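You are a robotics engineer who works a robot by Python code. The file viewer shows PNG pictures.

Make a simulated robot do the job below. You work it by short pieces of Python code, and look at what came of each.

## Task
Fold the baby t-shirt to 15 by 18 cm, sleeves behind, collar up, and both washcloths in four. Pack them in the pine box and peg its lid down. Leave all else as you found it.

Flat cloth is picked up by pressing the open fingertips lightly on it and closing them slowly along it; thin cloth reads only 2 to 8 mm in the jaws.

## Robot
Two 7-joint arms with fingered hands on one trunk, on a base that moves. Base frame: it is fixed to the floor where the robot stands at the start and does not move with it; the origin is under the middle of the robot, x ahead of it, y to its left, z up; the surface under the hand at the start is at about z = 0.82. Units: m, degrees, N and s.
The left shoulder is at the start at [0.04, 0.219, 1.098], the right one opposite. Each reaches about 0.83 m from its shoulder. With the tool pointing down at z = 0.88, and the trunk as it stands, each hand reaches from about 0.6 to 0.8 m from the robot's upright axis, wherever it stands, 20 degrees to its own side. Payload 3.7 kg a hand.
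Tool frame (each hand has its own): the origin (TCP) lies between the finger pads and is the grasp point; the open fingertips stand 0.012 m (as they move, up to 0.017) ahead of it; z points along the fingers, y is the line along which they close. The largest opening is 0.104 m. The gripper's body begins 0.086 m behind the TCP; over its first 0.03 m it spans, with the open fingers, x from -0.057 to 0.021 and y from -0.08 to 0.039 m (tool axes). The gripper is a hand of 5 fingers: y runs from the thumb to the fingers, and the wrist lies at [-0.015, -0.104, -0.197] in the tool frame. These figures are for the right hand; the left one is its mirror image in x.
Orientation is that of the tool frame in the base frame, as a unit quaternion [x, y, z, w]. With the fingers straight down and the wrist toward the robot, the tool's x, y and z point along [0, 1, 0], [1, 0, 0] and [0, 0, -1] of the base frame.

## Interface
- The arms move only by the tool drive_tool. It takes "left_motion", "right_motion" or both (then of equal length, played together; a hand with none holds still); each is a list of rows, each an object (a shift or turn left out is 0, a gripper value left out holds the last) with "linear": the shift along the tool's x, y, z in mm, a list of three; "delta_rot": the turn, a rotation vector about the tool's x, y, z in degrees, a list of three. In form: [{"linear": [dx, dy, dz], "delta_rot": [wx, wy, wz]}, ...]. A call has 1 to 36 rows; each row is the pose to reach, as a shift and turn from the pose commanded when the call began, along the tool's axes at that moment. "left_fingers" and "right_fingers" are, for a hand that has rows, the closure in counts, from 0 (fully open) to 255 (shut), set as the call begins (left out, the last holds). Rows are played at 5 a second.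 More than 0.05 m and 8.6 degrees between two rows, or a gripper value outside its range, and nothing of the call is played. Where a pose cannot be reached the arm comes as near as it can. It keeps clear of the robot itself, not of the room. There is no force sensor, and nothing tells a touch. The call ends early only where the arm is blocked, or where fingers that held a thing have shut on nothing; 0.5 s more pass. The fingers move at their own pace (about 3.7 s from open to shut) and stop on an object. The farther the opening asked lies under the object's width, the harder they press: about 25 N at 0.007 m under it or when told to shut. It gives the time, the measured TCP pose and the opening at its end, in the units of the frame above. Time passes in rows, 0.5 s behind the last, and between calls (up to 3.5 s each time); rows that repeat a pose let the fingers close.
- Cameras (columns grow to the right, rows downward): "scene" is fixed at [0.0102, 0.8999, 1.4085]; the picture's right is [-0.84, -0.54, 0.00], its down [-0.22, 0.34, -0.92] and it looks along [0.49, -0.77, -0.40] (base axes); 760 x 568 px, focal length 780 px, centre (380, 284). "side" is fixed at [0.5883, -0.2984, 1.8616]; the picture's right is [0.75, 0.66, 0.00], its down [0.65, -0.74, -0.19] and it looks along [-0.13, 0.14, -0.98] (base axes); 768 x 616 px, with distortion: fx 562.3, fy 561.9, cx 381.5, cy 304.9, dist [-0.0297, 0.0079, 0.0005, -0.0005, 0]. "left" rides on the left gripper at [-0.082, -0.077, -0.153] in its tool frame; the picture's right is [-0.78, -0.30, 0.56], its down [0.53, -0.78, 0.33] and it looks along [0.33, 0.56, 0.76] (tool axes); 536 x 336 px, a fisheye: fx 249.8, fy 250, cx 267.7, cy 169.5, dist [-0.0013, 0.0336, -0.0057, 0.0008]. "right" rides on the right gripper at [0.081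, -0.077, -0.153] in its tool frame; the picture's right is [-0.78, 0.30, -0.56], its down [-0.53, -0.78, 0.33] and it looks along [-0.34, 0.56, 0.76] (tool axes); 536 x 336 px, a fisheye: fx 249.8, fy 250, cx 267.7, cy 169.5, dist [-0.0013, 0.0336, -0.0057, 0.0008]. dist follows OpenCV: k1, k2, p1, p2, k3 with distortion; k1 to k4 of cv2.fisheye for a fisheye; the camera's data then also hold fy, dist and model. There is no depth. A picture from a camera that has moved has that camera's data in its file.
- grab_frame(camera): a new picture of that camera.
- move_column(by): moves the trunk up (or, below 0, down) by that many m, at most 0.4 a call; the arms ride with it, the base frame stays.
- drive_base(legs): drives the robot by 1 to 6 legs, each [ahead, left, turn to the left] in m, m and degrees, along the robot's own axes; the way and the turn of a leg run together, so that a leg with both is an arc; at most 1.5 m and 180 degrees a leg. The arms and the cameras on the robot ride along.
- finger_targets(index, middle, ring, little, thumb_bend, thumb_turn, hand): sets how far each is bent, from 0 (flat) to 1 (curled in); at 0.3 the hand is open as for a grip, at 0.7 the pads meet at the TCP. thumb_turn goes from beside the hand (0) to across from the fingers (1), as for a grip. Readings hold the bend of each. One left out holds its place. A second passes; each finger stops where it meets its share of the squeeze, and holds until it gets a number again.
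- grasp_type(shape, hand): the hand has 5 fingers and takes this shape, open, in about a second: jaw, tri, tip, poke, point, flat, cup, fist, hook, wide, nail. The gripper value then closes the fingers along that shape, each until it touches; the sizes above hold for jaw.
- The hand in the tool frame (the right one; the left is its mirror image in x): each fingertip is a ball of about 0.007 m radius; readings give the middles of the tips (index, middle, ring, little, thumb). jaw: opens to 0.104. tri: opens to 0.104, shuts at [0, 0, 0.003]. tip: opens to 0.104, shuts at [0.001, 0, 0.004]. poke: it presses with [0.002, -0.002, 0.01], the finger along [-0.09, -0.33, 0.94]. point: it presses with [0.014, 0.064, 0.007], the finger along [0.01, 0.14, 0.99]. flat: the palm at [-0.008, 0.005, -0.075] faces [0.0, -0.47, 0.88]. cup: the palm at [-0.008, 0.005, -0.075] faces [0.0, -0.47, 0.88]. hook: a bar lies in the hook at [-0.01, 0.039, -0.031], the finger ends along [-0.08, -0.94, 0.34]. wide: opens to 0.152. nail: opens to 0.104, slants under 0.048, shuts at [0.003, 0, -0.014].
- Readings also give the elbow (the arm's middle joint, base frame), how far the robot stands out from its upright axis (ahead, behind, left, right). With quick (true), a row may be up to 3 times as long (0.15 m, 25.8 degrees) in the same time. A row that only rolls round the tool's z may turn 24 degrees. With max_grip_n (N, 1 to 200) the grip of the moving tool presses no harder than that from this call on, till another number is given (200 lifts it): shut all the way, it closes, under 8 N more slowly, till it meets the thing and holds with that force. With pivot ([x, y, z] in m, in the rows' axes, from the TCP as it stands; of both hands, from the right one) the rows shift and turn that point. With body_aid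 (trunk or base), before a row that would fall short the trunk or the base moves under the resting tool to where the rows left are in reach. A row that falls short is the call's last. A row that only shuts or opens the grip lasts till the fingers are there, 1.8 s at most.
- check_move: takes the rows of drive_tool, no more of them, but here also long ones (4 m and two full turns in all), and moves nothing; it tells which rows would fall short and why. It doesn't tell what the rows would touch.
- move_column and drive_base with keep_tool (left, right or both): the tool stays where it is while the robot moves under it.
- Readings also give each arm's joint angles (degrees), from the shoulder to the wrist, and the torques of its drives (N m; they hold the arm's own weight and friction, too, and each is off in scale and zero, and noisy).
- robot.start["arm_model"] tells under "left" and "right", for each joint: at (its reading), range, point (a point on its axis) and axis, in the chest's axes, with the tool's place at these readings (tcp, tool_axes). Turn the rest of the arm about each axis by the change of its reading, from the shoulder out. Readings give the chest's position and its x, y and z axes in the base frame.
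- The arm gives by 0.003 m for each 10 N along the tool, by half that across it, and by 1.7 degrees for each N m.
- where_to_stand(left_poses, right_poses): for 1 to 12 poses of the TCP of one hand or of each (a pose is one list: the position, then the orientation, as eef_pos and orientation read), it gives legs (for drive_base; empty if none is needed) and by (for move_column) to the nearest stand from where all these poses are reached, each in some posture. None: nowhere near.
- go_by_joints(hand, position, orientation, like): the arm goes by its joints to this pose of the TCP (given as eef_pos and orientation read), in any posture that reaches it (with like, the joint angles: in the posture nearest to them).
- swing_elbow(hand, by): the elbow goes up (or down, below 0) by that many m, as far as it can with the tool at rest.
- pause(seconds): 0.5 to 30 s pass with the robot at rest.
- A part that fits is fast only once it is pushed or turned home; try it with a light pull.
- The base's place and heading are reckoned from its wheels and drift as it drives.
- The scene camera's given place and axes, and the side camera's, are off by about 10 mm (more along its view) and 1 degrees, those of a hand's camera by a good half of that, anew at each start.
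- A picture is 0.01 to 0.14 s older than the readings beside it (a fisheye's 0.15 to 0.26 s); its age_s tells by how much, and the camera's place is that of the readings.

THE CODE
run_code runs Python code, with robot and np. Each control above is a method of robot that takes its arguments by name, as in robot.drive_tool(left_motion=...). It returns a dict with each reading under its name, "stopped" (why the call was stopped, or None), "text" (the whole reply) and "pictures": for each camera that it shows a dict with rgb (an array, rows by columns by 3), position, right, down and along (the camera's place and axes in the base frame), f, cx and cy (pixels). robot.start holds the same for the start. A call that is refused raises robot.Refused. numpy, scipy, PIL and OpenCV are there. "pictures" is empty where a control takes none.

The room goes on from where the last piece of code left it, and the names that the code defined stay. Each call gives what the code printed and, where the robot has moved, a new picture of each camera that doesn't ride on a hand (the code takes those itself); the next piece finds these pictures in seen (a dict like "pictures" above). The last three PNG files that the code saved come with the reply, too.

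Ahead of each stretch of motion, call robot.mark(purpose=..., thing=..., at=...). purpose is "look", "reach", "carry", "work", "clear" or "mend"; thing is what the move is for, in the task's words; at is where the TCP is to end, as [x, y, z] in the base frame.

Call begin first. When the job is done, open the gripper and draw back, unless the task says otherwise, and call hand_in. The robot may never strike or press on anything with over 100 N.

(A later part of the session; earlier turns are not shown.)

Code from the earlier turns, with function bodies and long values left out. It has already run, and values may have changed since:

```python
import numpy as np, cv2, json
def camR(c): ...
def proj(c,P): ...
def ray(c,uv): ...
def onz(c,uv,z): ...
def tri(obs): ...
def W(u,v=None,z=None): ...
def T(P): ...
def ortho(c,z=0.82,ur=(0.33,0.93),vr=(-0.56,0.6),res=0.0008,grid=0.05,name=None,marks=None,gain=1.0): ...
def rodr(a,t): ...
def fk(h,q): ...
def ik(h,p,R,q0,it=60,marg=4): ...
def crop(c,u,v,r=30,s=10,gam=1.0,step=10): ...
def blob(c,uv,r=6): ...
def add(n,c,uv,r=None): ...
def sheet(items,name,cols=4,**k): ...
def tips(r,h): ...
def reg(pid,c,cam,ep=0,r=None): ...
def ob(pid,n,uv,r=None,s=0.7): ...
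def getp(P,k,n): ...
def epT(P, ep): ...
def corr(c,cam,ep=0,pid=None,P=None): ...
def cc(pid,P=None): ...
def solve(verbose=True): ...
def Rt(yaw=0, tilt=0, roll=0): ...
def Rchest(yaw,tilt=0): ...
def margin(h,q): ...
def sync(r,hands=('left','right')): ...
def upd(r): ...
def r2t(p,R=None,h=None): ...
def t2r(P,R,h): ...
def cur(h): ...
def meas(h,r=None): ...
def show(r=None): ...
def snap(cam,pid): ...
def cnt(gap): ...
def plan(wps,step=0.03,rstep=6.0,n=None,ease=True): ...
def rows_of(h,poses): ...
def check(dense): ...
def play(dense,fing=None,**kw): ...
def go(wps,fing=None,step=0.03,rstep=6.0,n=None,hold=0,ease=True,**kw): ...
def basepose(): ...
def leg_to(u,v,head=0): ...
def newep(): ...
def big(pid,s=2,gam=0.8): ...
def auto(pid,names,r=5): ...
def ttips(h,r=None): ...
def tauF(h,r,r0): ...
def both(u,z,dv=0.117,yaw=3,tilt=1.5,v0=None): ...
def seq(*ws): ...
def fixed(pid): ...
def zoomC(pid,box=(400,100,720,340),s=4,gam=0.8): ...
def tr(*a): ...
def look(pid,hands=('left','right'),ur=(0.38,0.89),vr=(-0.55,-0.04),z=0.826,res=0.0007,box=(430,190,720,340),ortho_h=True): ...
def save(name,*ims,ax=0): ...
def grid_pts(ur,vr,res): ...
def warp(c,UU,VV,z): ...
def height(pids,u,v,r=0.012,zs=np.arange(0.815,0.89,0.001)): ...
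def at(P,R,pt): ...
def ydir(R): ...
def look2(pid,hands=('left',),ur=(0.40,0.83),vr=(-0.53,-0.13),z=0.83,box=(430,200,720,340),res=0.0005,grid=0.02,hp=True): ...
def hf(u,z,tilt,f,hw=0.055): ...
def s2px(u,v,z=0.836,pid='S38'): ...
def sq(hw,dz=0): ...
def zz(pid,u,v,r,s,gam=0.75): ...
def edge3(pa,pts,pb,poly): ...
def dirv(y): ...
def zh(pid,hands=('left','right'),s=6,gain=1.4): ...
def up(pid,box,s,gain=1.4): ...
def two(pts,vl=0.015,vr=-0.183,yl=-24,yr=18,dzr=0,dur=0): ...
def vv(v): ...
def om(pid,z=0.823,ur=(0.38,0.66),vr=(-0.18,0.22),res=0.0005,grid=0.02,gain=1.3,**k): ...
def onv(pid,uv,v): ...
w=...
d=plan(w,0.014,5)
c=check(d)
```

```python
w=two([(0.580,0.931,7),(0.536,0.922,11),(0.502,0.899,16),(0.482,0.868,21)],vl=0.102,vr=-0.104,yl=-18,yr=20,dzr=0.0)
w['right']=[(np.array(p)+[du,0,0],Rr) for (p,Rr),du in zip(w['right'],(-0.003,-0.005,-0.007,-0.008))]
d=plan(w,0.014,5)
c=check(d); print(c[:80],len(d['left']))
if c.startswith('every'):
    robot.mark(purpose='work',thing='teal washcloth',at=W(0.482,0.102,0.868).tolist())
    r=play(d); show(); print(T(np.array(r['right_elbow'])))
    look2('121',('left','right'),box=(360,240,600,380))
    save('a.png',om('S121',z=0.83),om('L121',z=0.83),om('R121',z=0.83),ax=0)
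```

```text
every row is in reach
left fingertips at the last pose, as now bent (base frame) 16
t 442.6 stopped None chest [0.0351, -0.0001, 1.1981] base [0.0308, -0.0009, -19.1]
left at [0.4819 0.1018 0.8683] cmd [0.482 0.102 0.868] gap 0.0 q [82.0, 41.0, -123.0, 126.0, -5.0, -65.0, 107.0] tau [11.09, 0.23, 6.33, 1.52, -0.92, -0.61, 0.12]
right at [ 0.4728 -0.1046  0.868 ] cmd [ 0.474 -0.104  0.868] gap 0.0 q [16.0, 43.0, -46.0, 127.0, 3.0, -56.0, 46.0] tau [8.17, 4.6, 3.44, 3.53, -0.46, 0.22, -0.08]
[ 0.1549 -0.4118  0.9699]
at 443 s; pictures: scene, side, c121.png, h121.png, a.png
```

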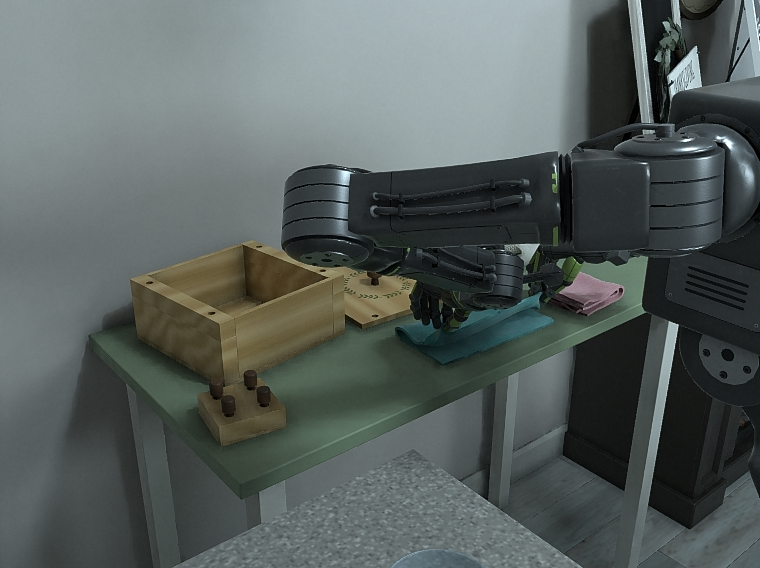

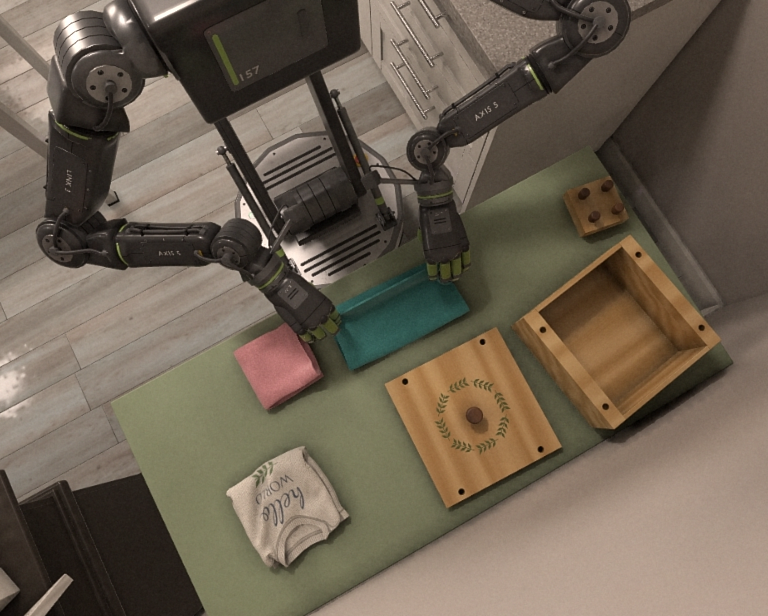

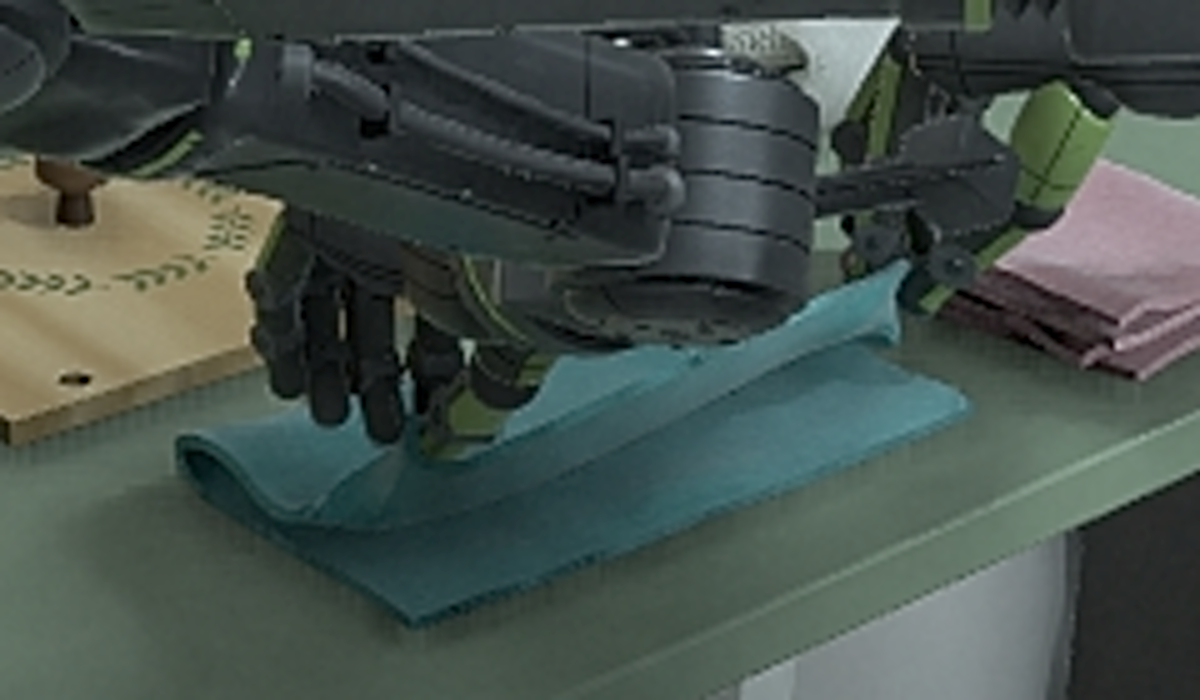

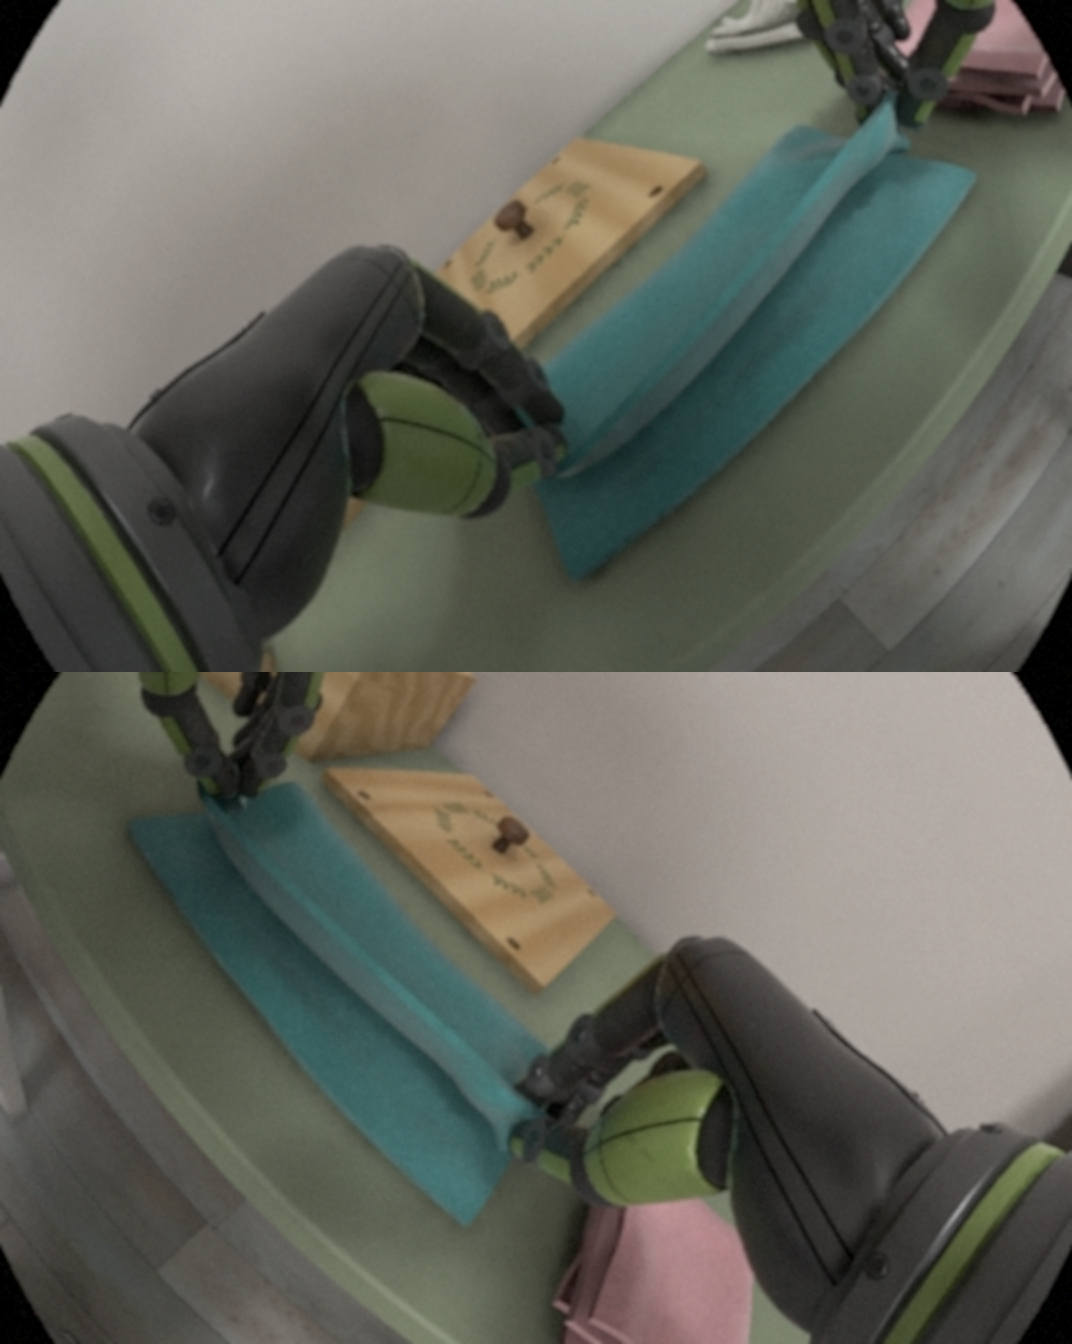

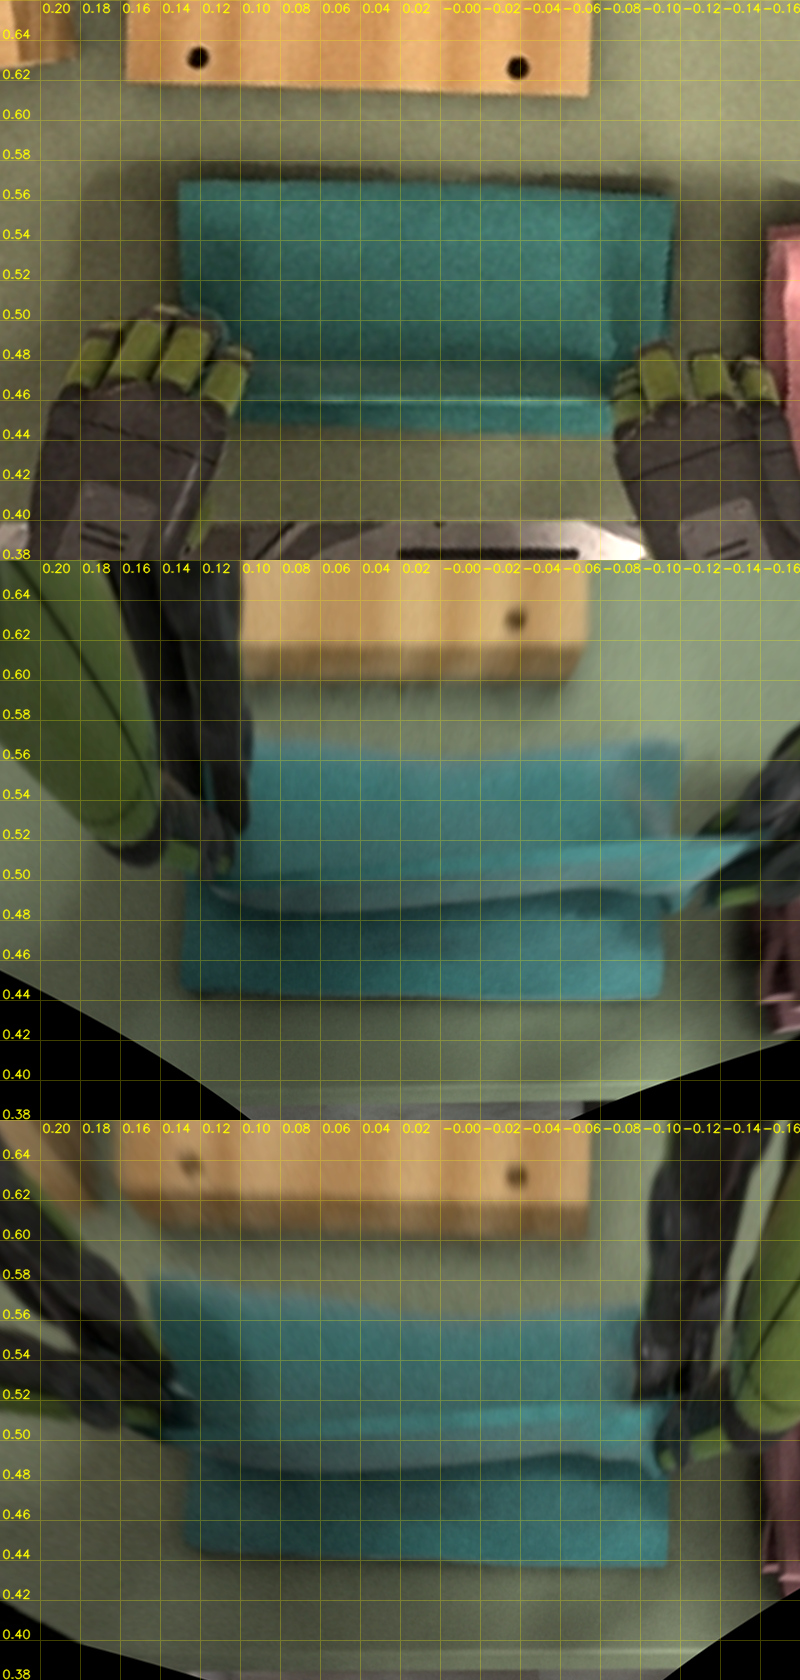

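```python
w={'left':[((0.470,0.104,0.855),Rt(-18,23)),((0.461,0.105,0.846),Rt(-18,24))],
   'right':[((0.462,-0.102,0.855),Rt(20,23)),((0.452,-0.101,0.845),Rt(20,24))]}
d=plan(w,0.008,5)
c=check(d); print(c[:80],len(d['left']))
if c.startswith('every'):
    robot.mark(purpose='work',thing='teal washcloth',at=W(0.461,0.105,0.846).tolist())
    r=play(d); show(); print(T(np.array(r['right_elbow'])))
    look2('122',('left','right'),box=(360,240,600,380))
    save('a.png',om('S122',z=0.83),om('L122',z=0.83),om('R122',z=0.83),ax=0)
```

```text
every row is in reach
left fingertips at the last pose, as now bent (base frame) 7
t 444.5 stopped None chest [0.0349, 0.0002, 1.1981] base [0.0308, -0.0009, -19.1]
left at [0.462  0.1052 0.8465] cmd [0.461 0.105 0.846] gap 0.0 q [76.0, 42.0, -125.0, 126.0, -16.0, -68.0, 110.0] tau [10.37, 0.77, 5.63, 2.01, -0.79, -0.6, 0.05]
right at [ 0.4511 -0.1013  0.845 ] cmd [ 0.452 -0.101  0.845] gap 0.0 q [7.0, 43.0, -46.0, 127.0, -8.0, -51.0, 50.0] tau [5.84, 3.89, 2.55, 3.65, -0.59, 0.31, -0.12]
[ 0.121  -0.4113  0.96  ]
at 444 s; pictures: scene, side, c122.png, h122.png, a.png
```

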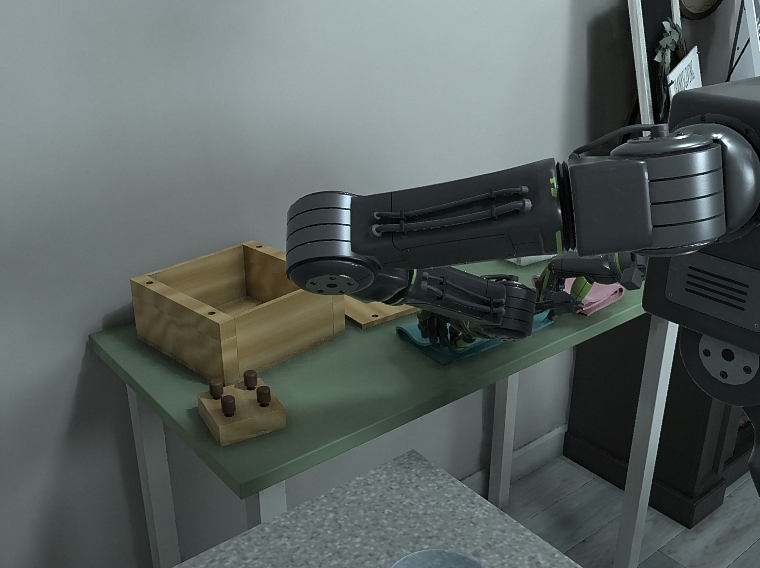

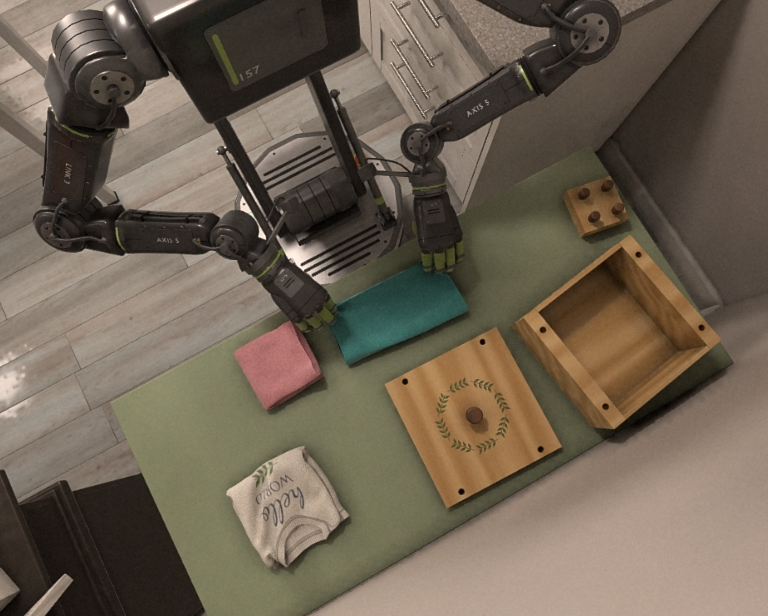

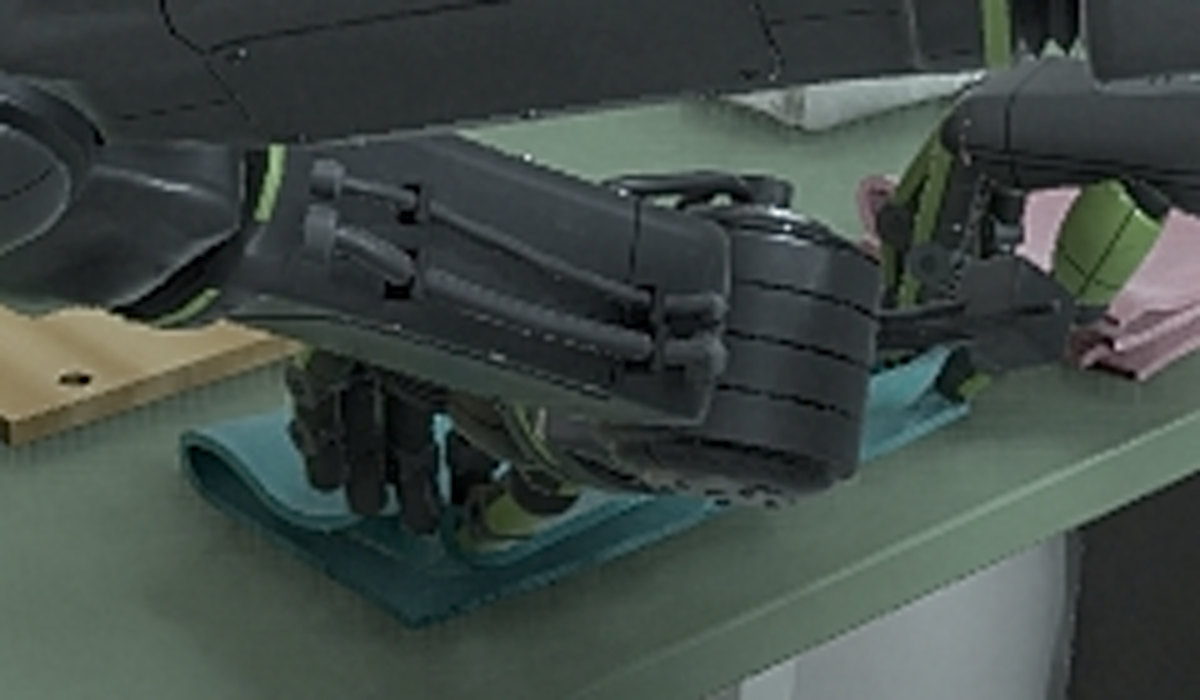

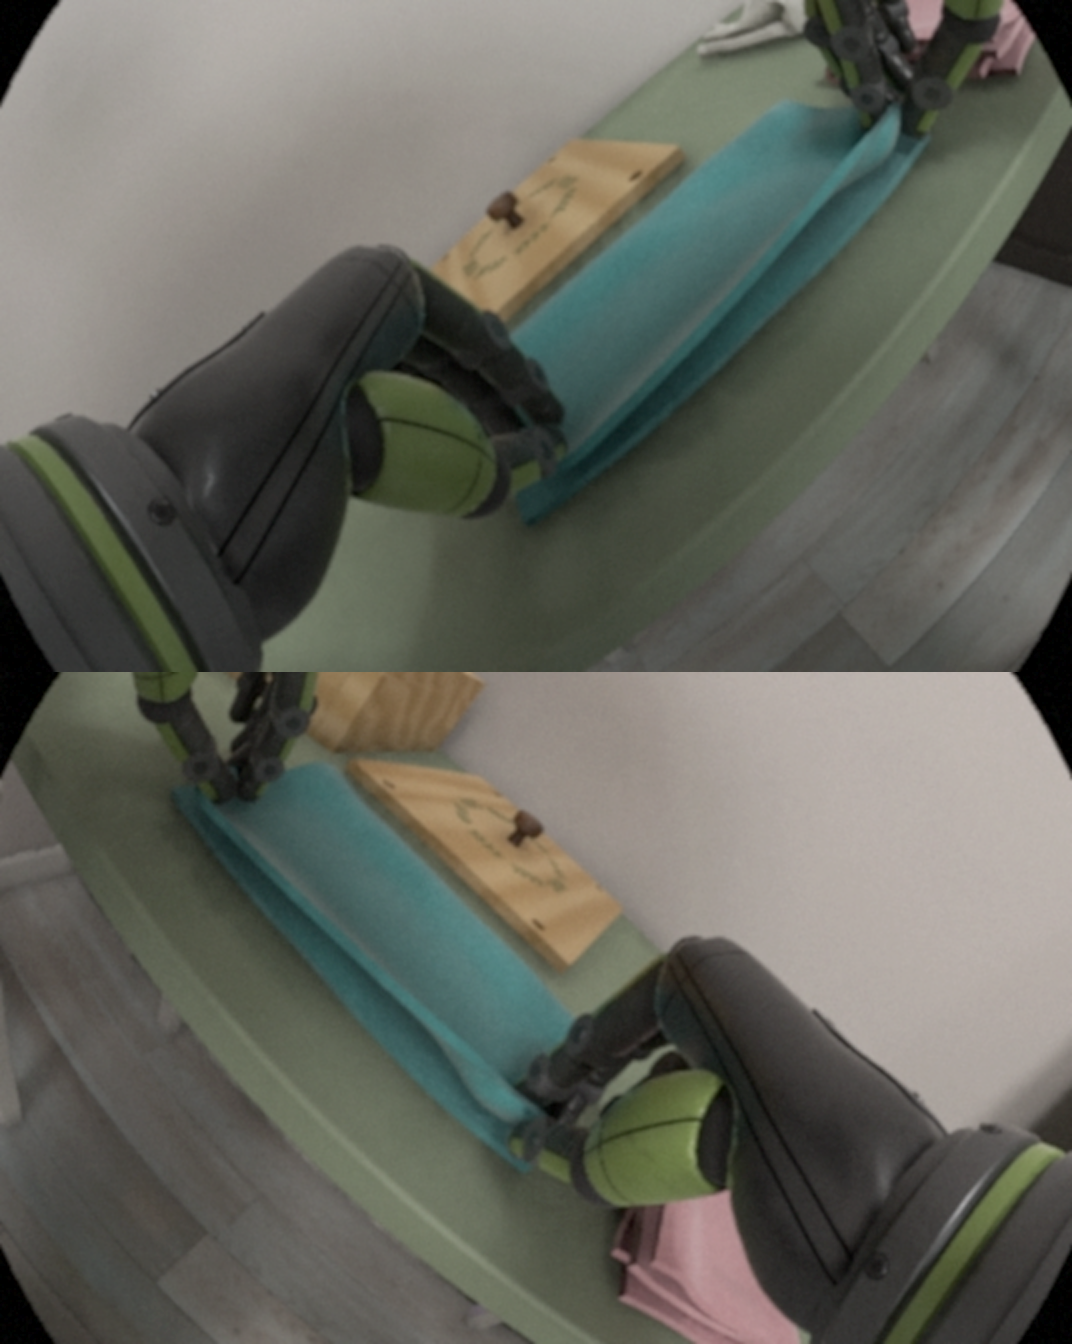

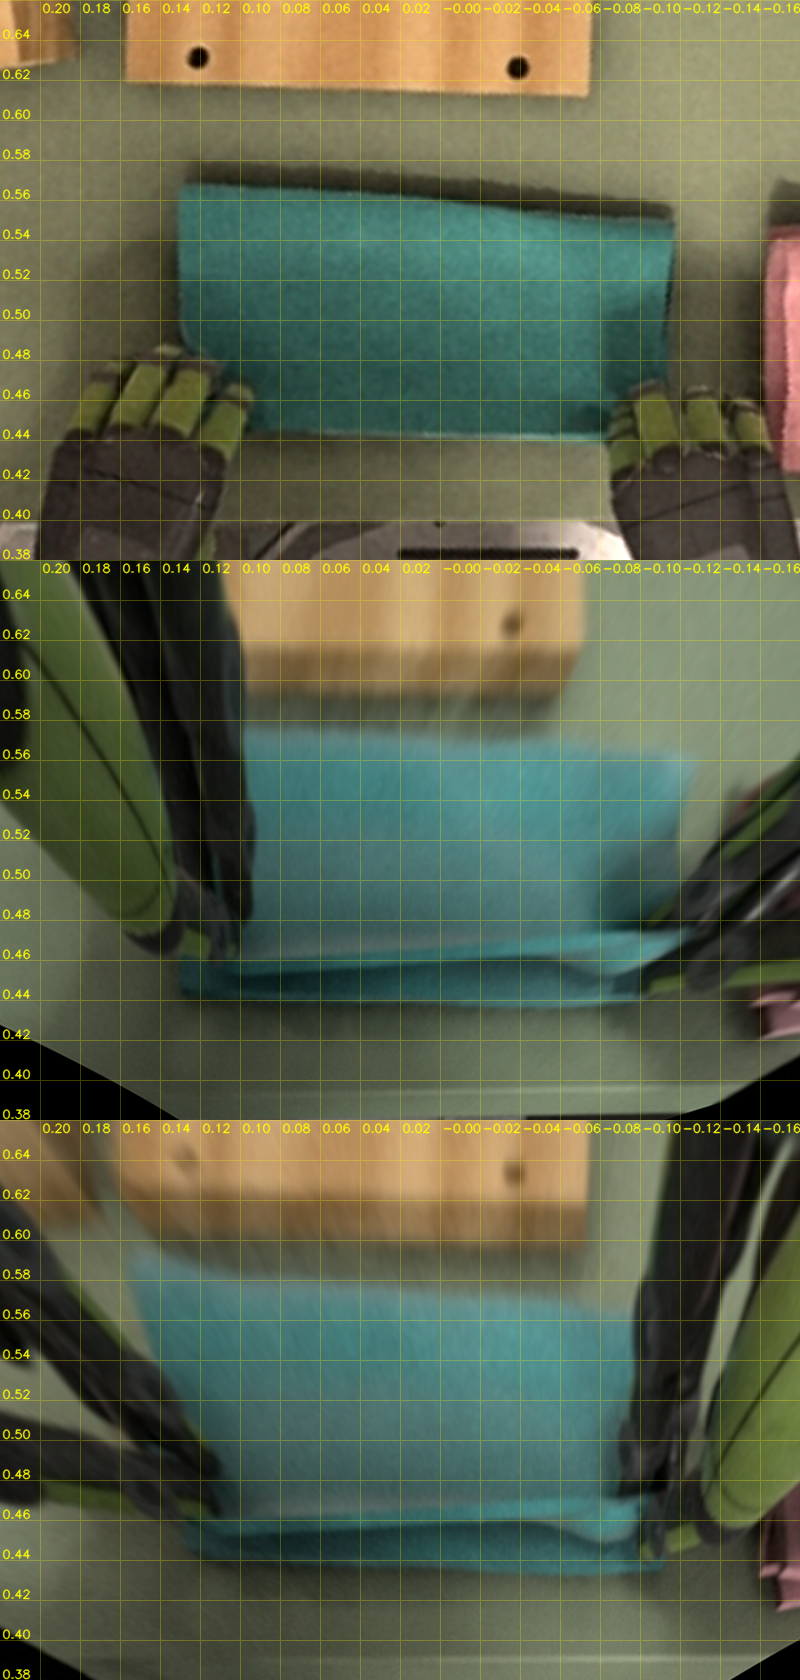

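```python
robot.mark(purpose='clear',thing='teal washcloth',at=W(0.45,0.14,0.90).tolist())
PL_,RL_=cur('left'); PR_,RR_=cur('right')
PL_=np.array(PL_);PR_=np.array(PR_)
Lr=[(PL_,RL_)]*6+[(PL_+np.array([0.002,0,0.0008])*k,RL_) for k in (1,2,3)]
b=Lr[-1][0]
Lr+=[(b+np.array(o),RL_) for o in ([0,0.006,0.001],[-0.002,0.013,0.003],[-0.004,0.02,0.008],[-0.006,0.026,0.018],[-0.008,0.032,0.034],[-0.008,0.036,0.05])]
Rr_=[(PR_,RR_)]*6+[(PR_+np.array([0,0,0.001])*k,RR_) for k in (1,2,3)]
b=Rr_[-1][0]
Rr_+=[(b+np.array(o),RR_) for o in ([-0.003,-0.002,0.002],[-0.006,-0.004,0.008],[-0.008,-0.004,0.018],[-0.008,-0.004,0.03],[-0.006,-0.004,0.042],[-0.004,-0.004,0.052])]
r=play({'left':Lr,'right':Rr_},{'left':cnt(0.03),'right':cnt(0.03)}); show()
look2('123',('left','right'),box=(360,240,600,380))
save('a.png',om('S123',z=0.83),om('L123',z=0.83),om('R123',z=0.83),ax=0)
```

```text
t 449.7 stopped None chest [0.0347, 0.0004, 1.1969] base [0.0307, -0.0009, -19.1]
left at [0.4588 0.1415 0.8988] cmd [0.459  0.141  0.8984] gap 0.0308 q [83.0, 54.0, -123.0, 135.0, -11.0, -63.0, 103.0] tau [9.05, -0.97, 6.05, 2.17, -0.99, -0.27, 0.16]
right at [ 0.4477 -0.1046  0.9004] cmd [ 0.448 -0.105  0.9  ] gap 0.0271 q [12.0, 45.0, -43.0, 136.0, 1.0, -60.0, 47.0] tau [7.35, 3.47, 2.73, 3.59, -0.39, 0.55, -0.06]
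at 450 s; pictures: scene, side, c123.png, h123.png, a.png
```

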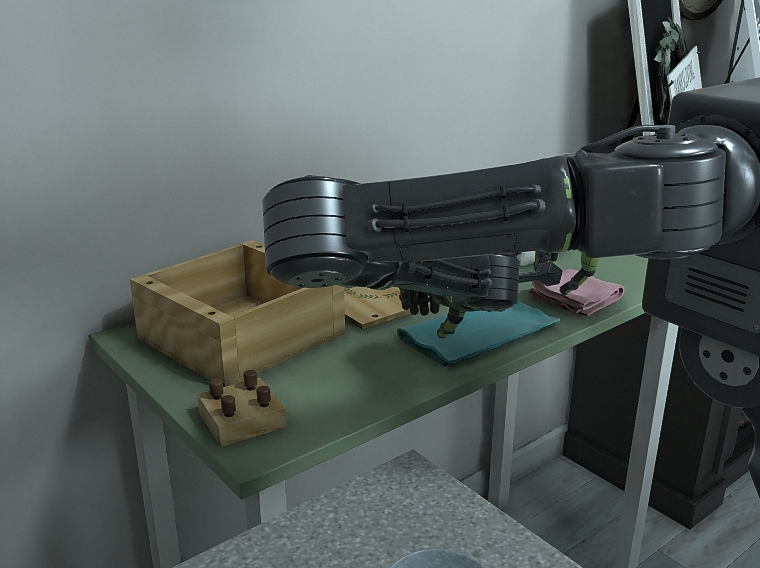

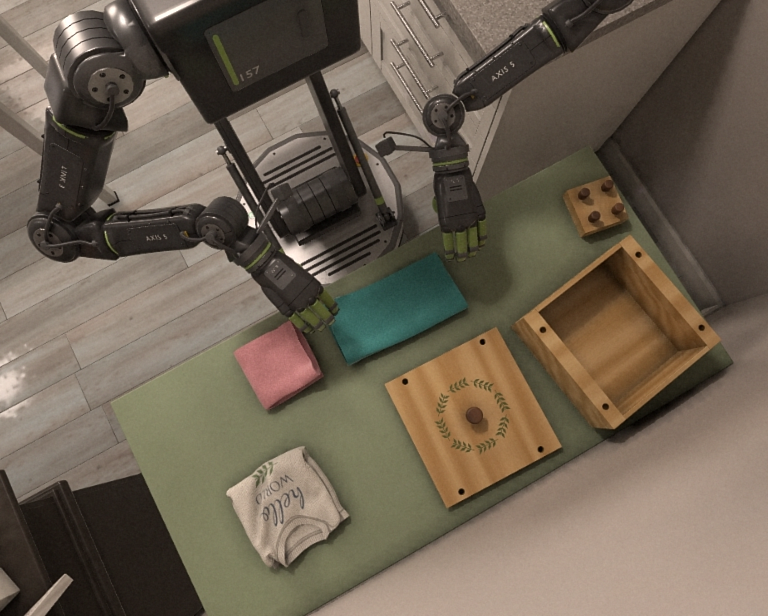

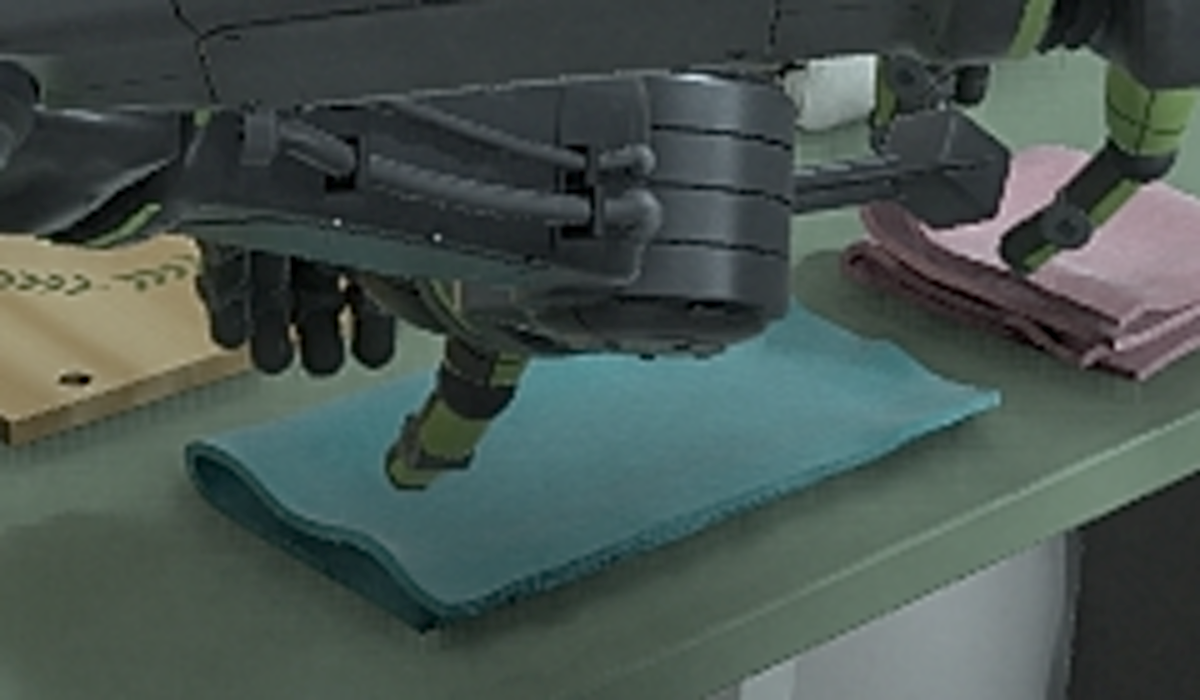

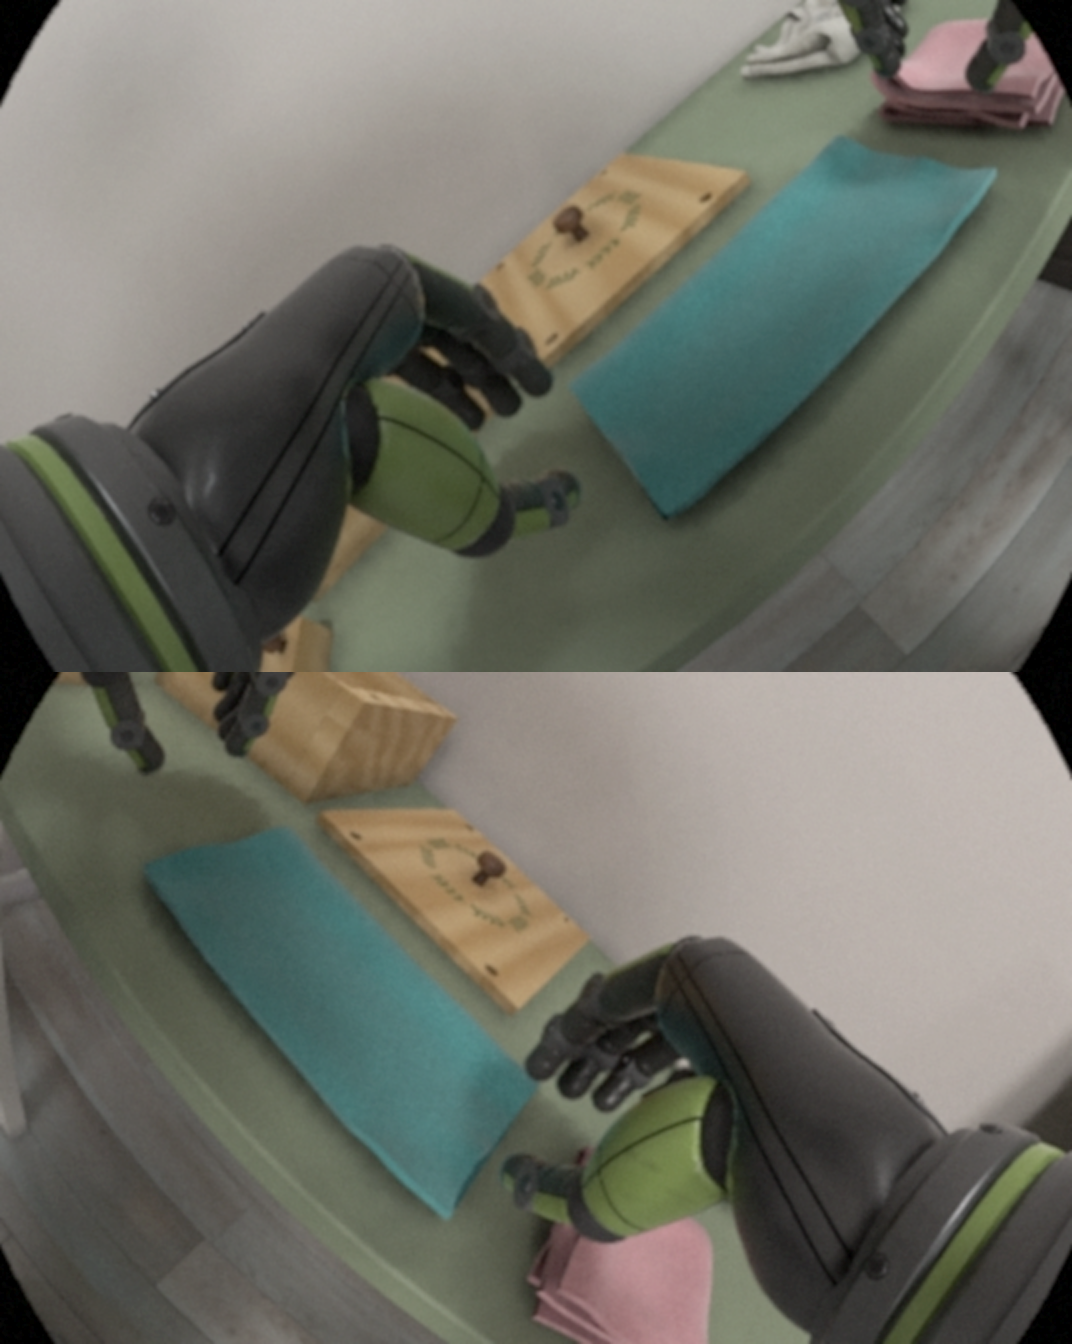

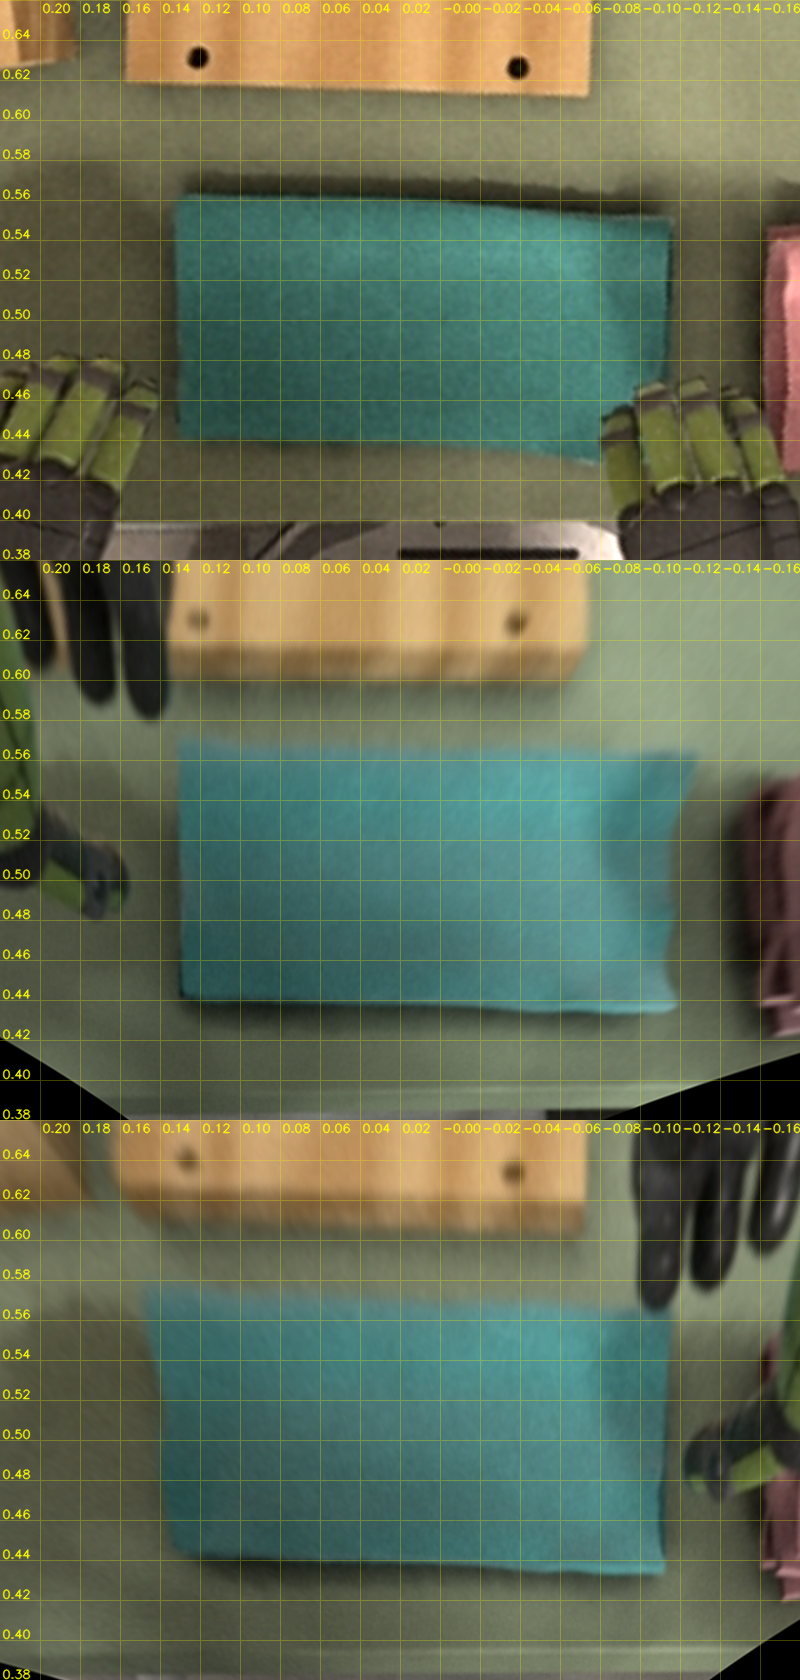

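```python
robot.mark(purpose='reach',thing='teal washcloth',at=W(0.487,-0.086,0.868).tolist())
r=upd(robot.swing_elbow(hand='right',by=0.12)); sync(r); print(T(np.array(r['right_elbow'])))
RS=Rt(88,4)
w={'right':[((0.47,-0.10,0.905),Rt(52,12)),((0.487,-0.086,0.868),RS)],
   'left':[((0.45,0.22,0.96),Rt(-22,16)),((0.46,0.30,1.02),Rt(-25,8))]}
d=plan(w,0.02,6)
c=check(d); print(c[:100],len(d['left']))
if c.startswith('every'):
    r=play(d,{'right':cnt(0.041)}); show(); print(T(np.array(r['right_elbow'])),T(np.array(r['left_elbow']))); print(ttips('right'))
    look2('124',('left','right'),box=(360,240,600,380))
    save('a.png',om('S124',z=0.826),om('R124',z=0.826),ax=0)
```

```text
[ 0.2329 -0.4597  1.0889]
every row is in reach
left fingertips at the last pose, as now bent (base frame): [[0.54, 0.116, 1.0 15
t 455.3 stopped None chest [0.0357, 0.0007, 1.1973] base [0.0307, -0.0009, -19.1]
left at [0.4599 0.3008 1.0206] cmd [0.46 0.3  1.02] gap 0.0308 q [118.0, 87.0, -118.0, 128.0, 75.0, -46.0, 23.0] tau [5.64, -6.77, 7.48, -0.08, -0.37, 0.81, 0.18]
right at [ 0.4866 -0.0851  0.8692] cmd [ 0.487 -0.086  0.868] gap 0.0384 q [86.0, 43.0, -110.0, 95.0, 122.0, -38.0, -59.0] tau [14.96, -0.09, 4.77, -0.17, 0.66, 0.41, -0.02]
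[ 0.3203 -0.4051  1.1718] [0.1011 0.5474 1.207 ]
[[ 0.4821 -0.0568  0.8678]
 [ 0.4991 -0.0571  0.8673]
 [ 0.5151 -0.0578  0.8714]
 [ 0.5311 -0.0574  0.8837]
 [ 0.4846 -0.1135  0.8637]]
at 455 s; pictures: scene, side, c124.png, h124.png, a.png
```

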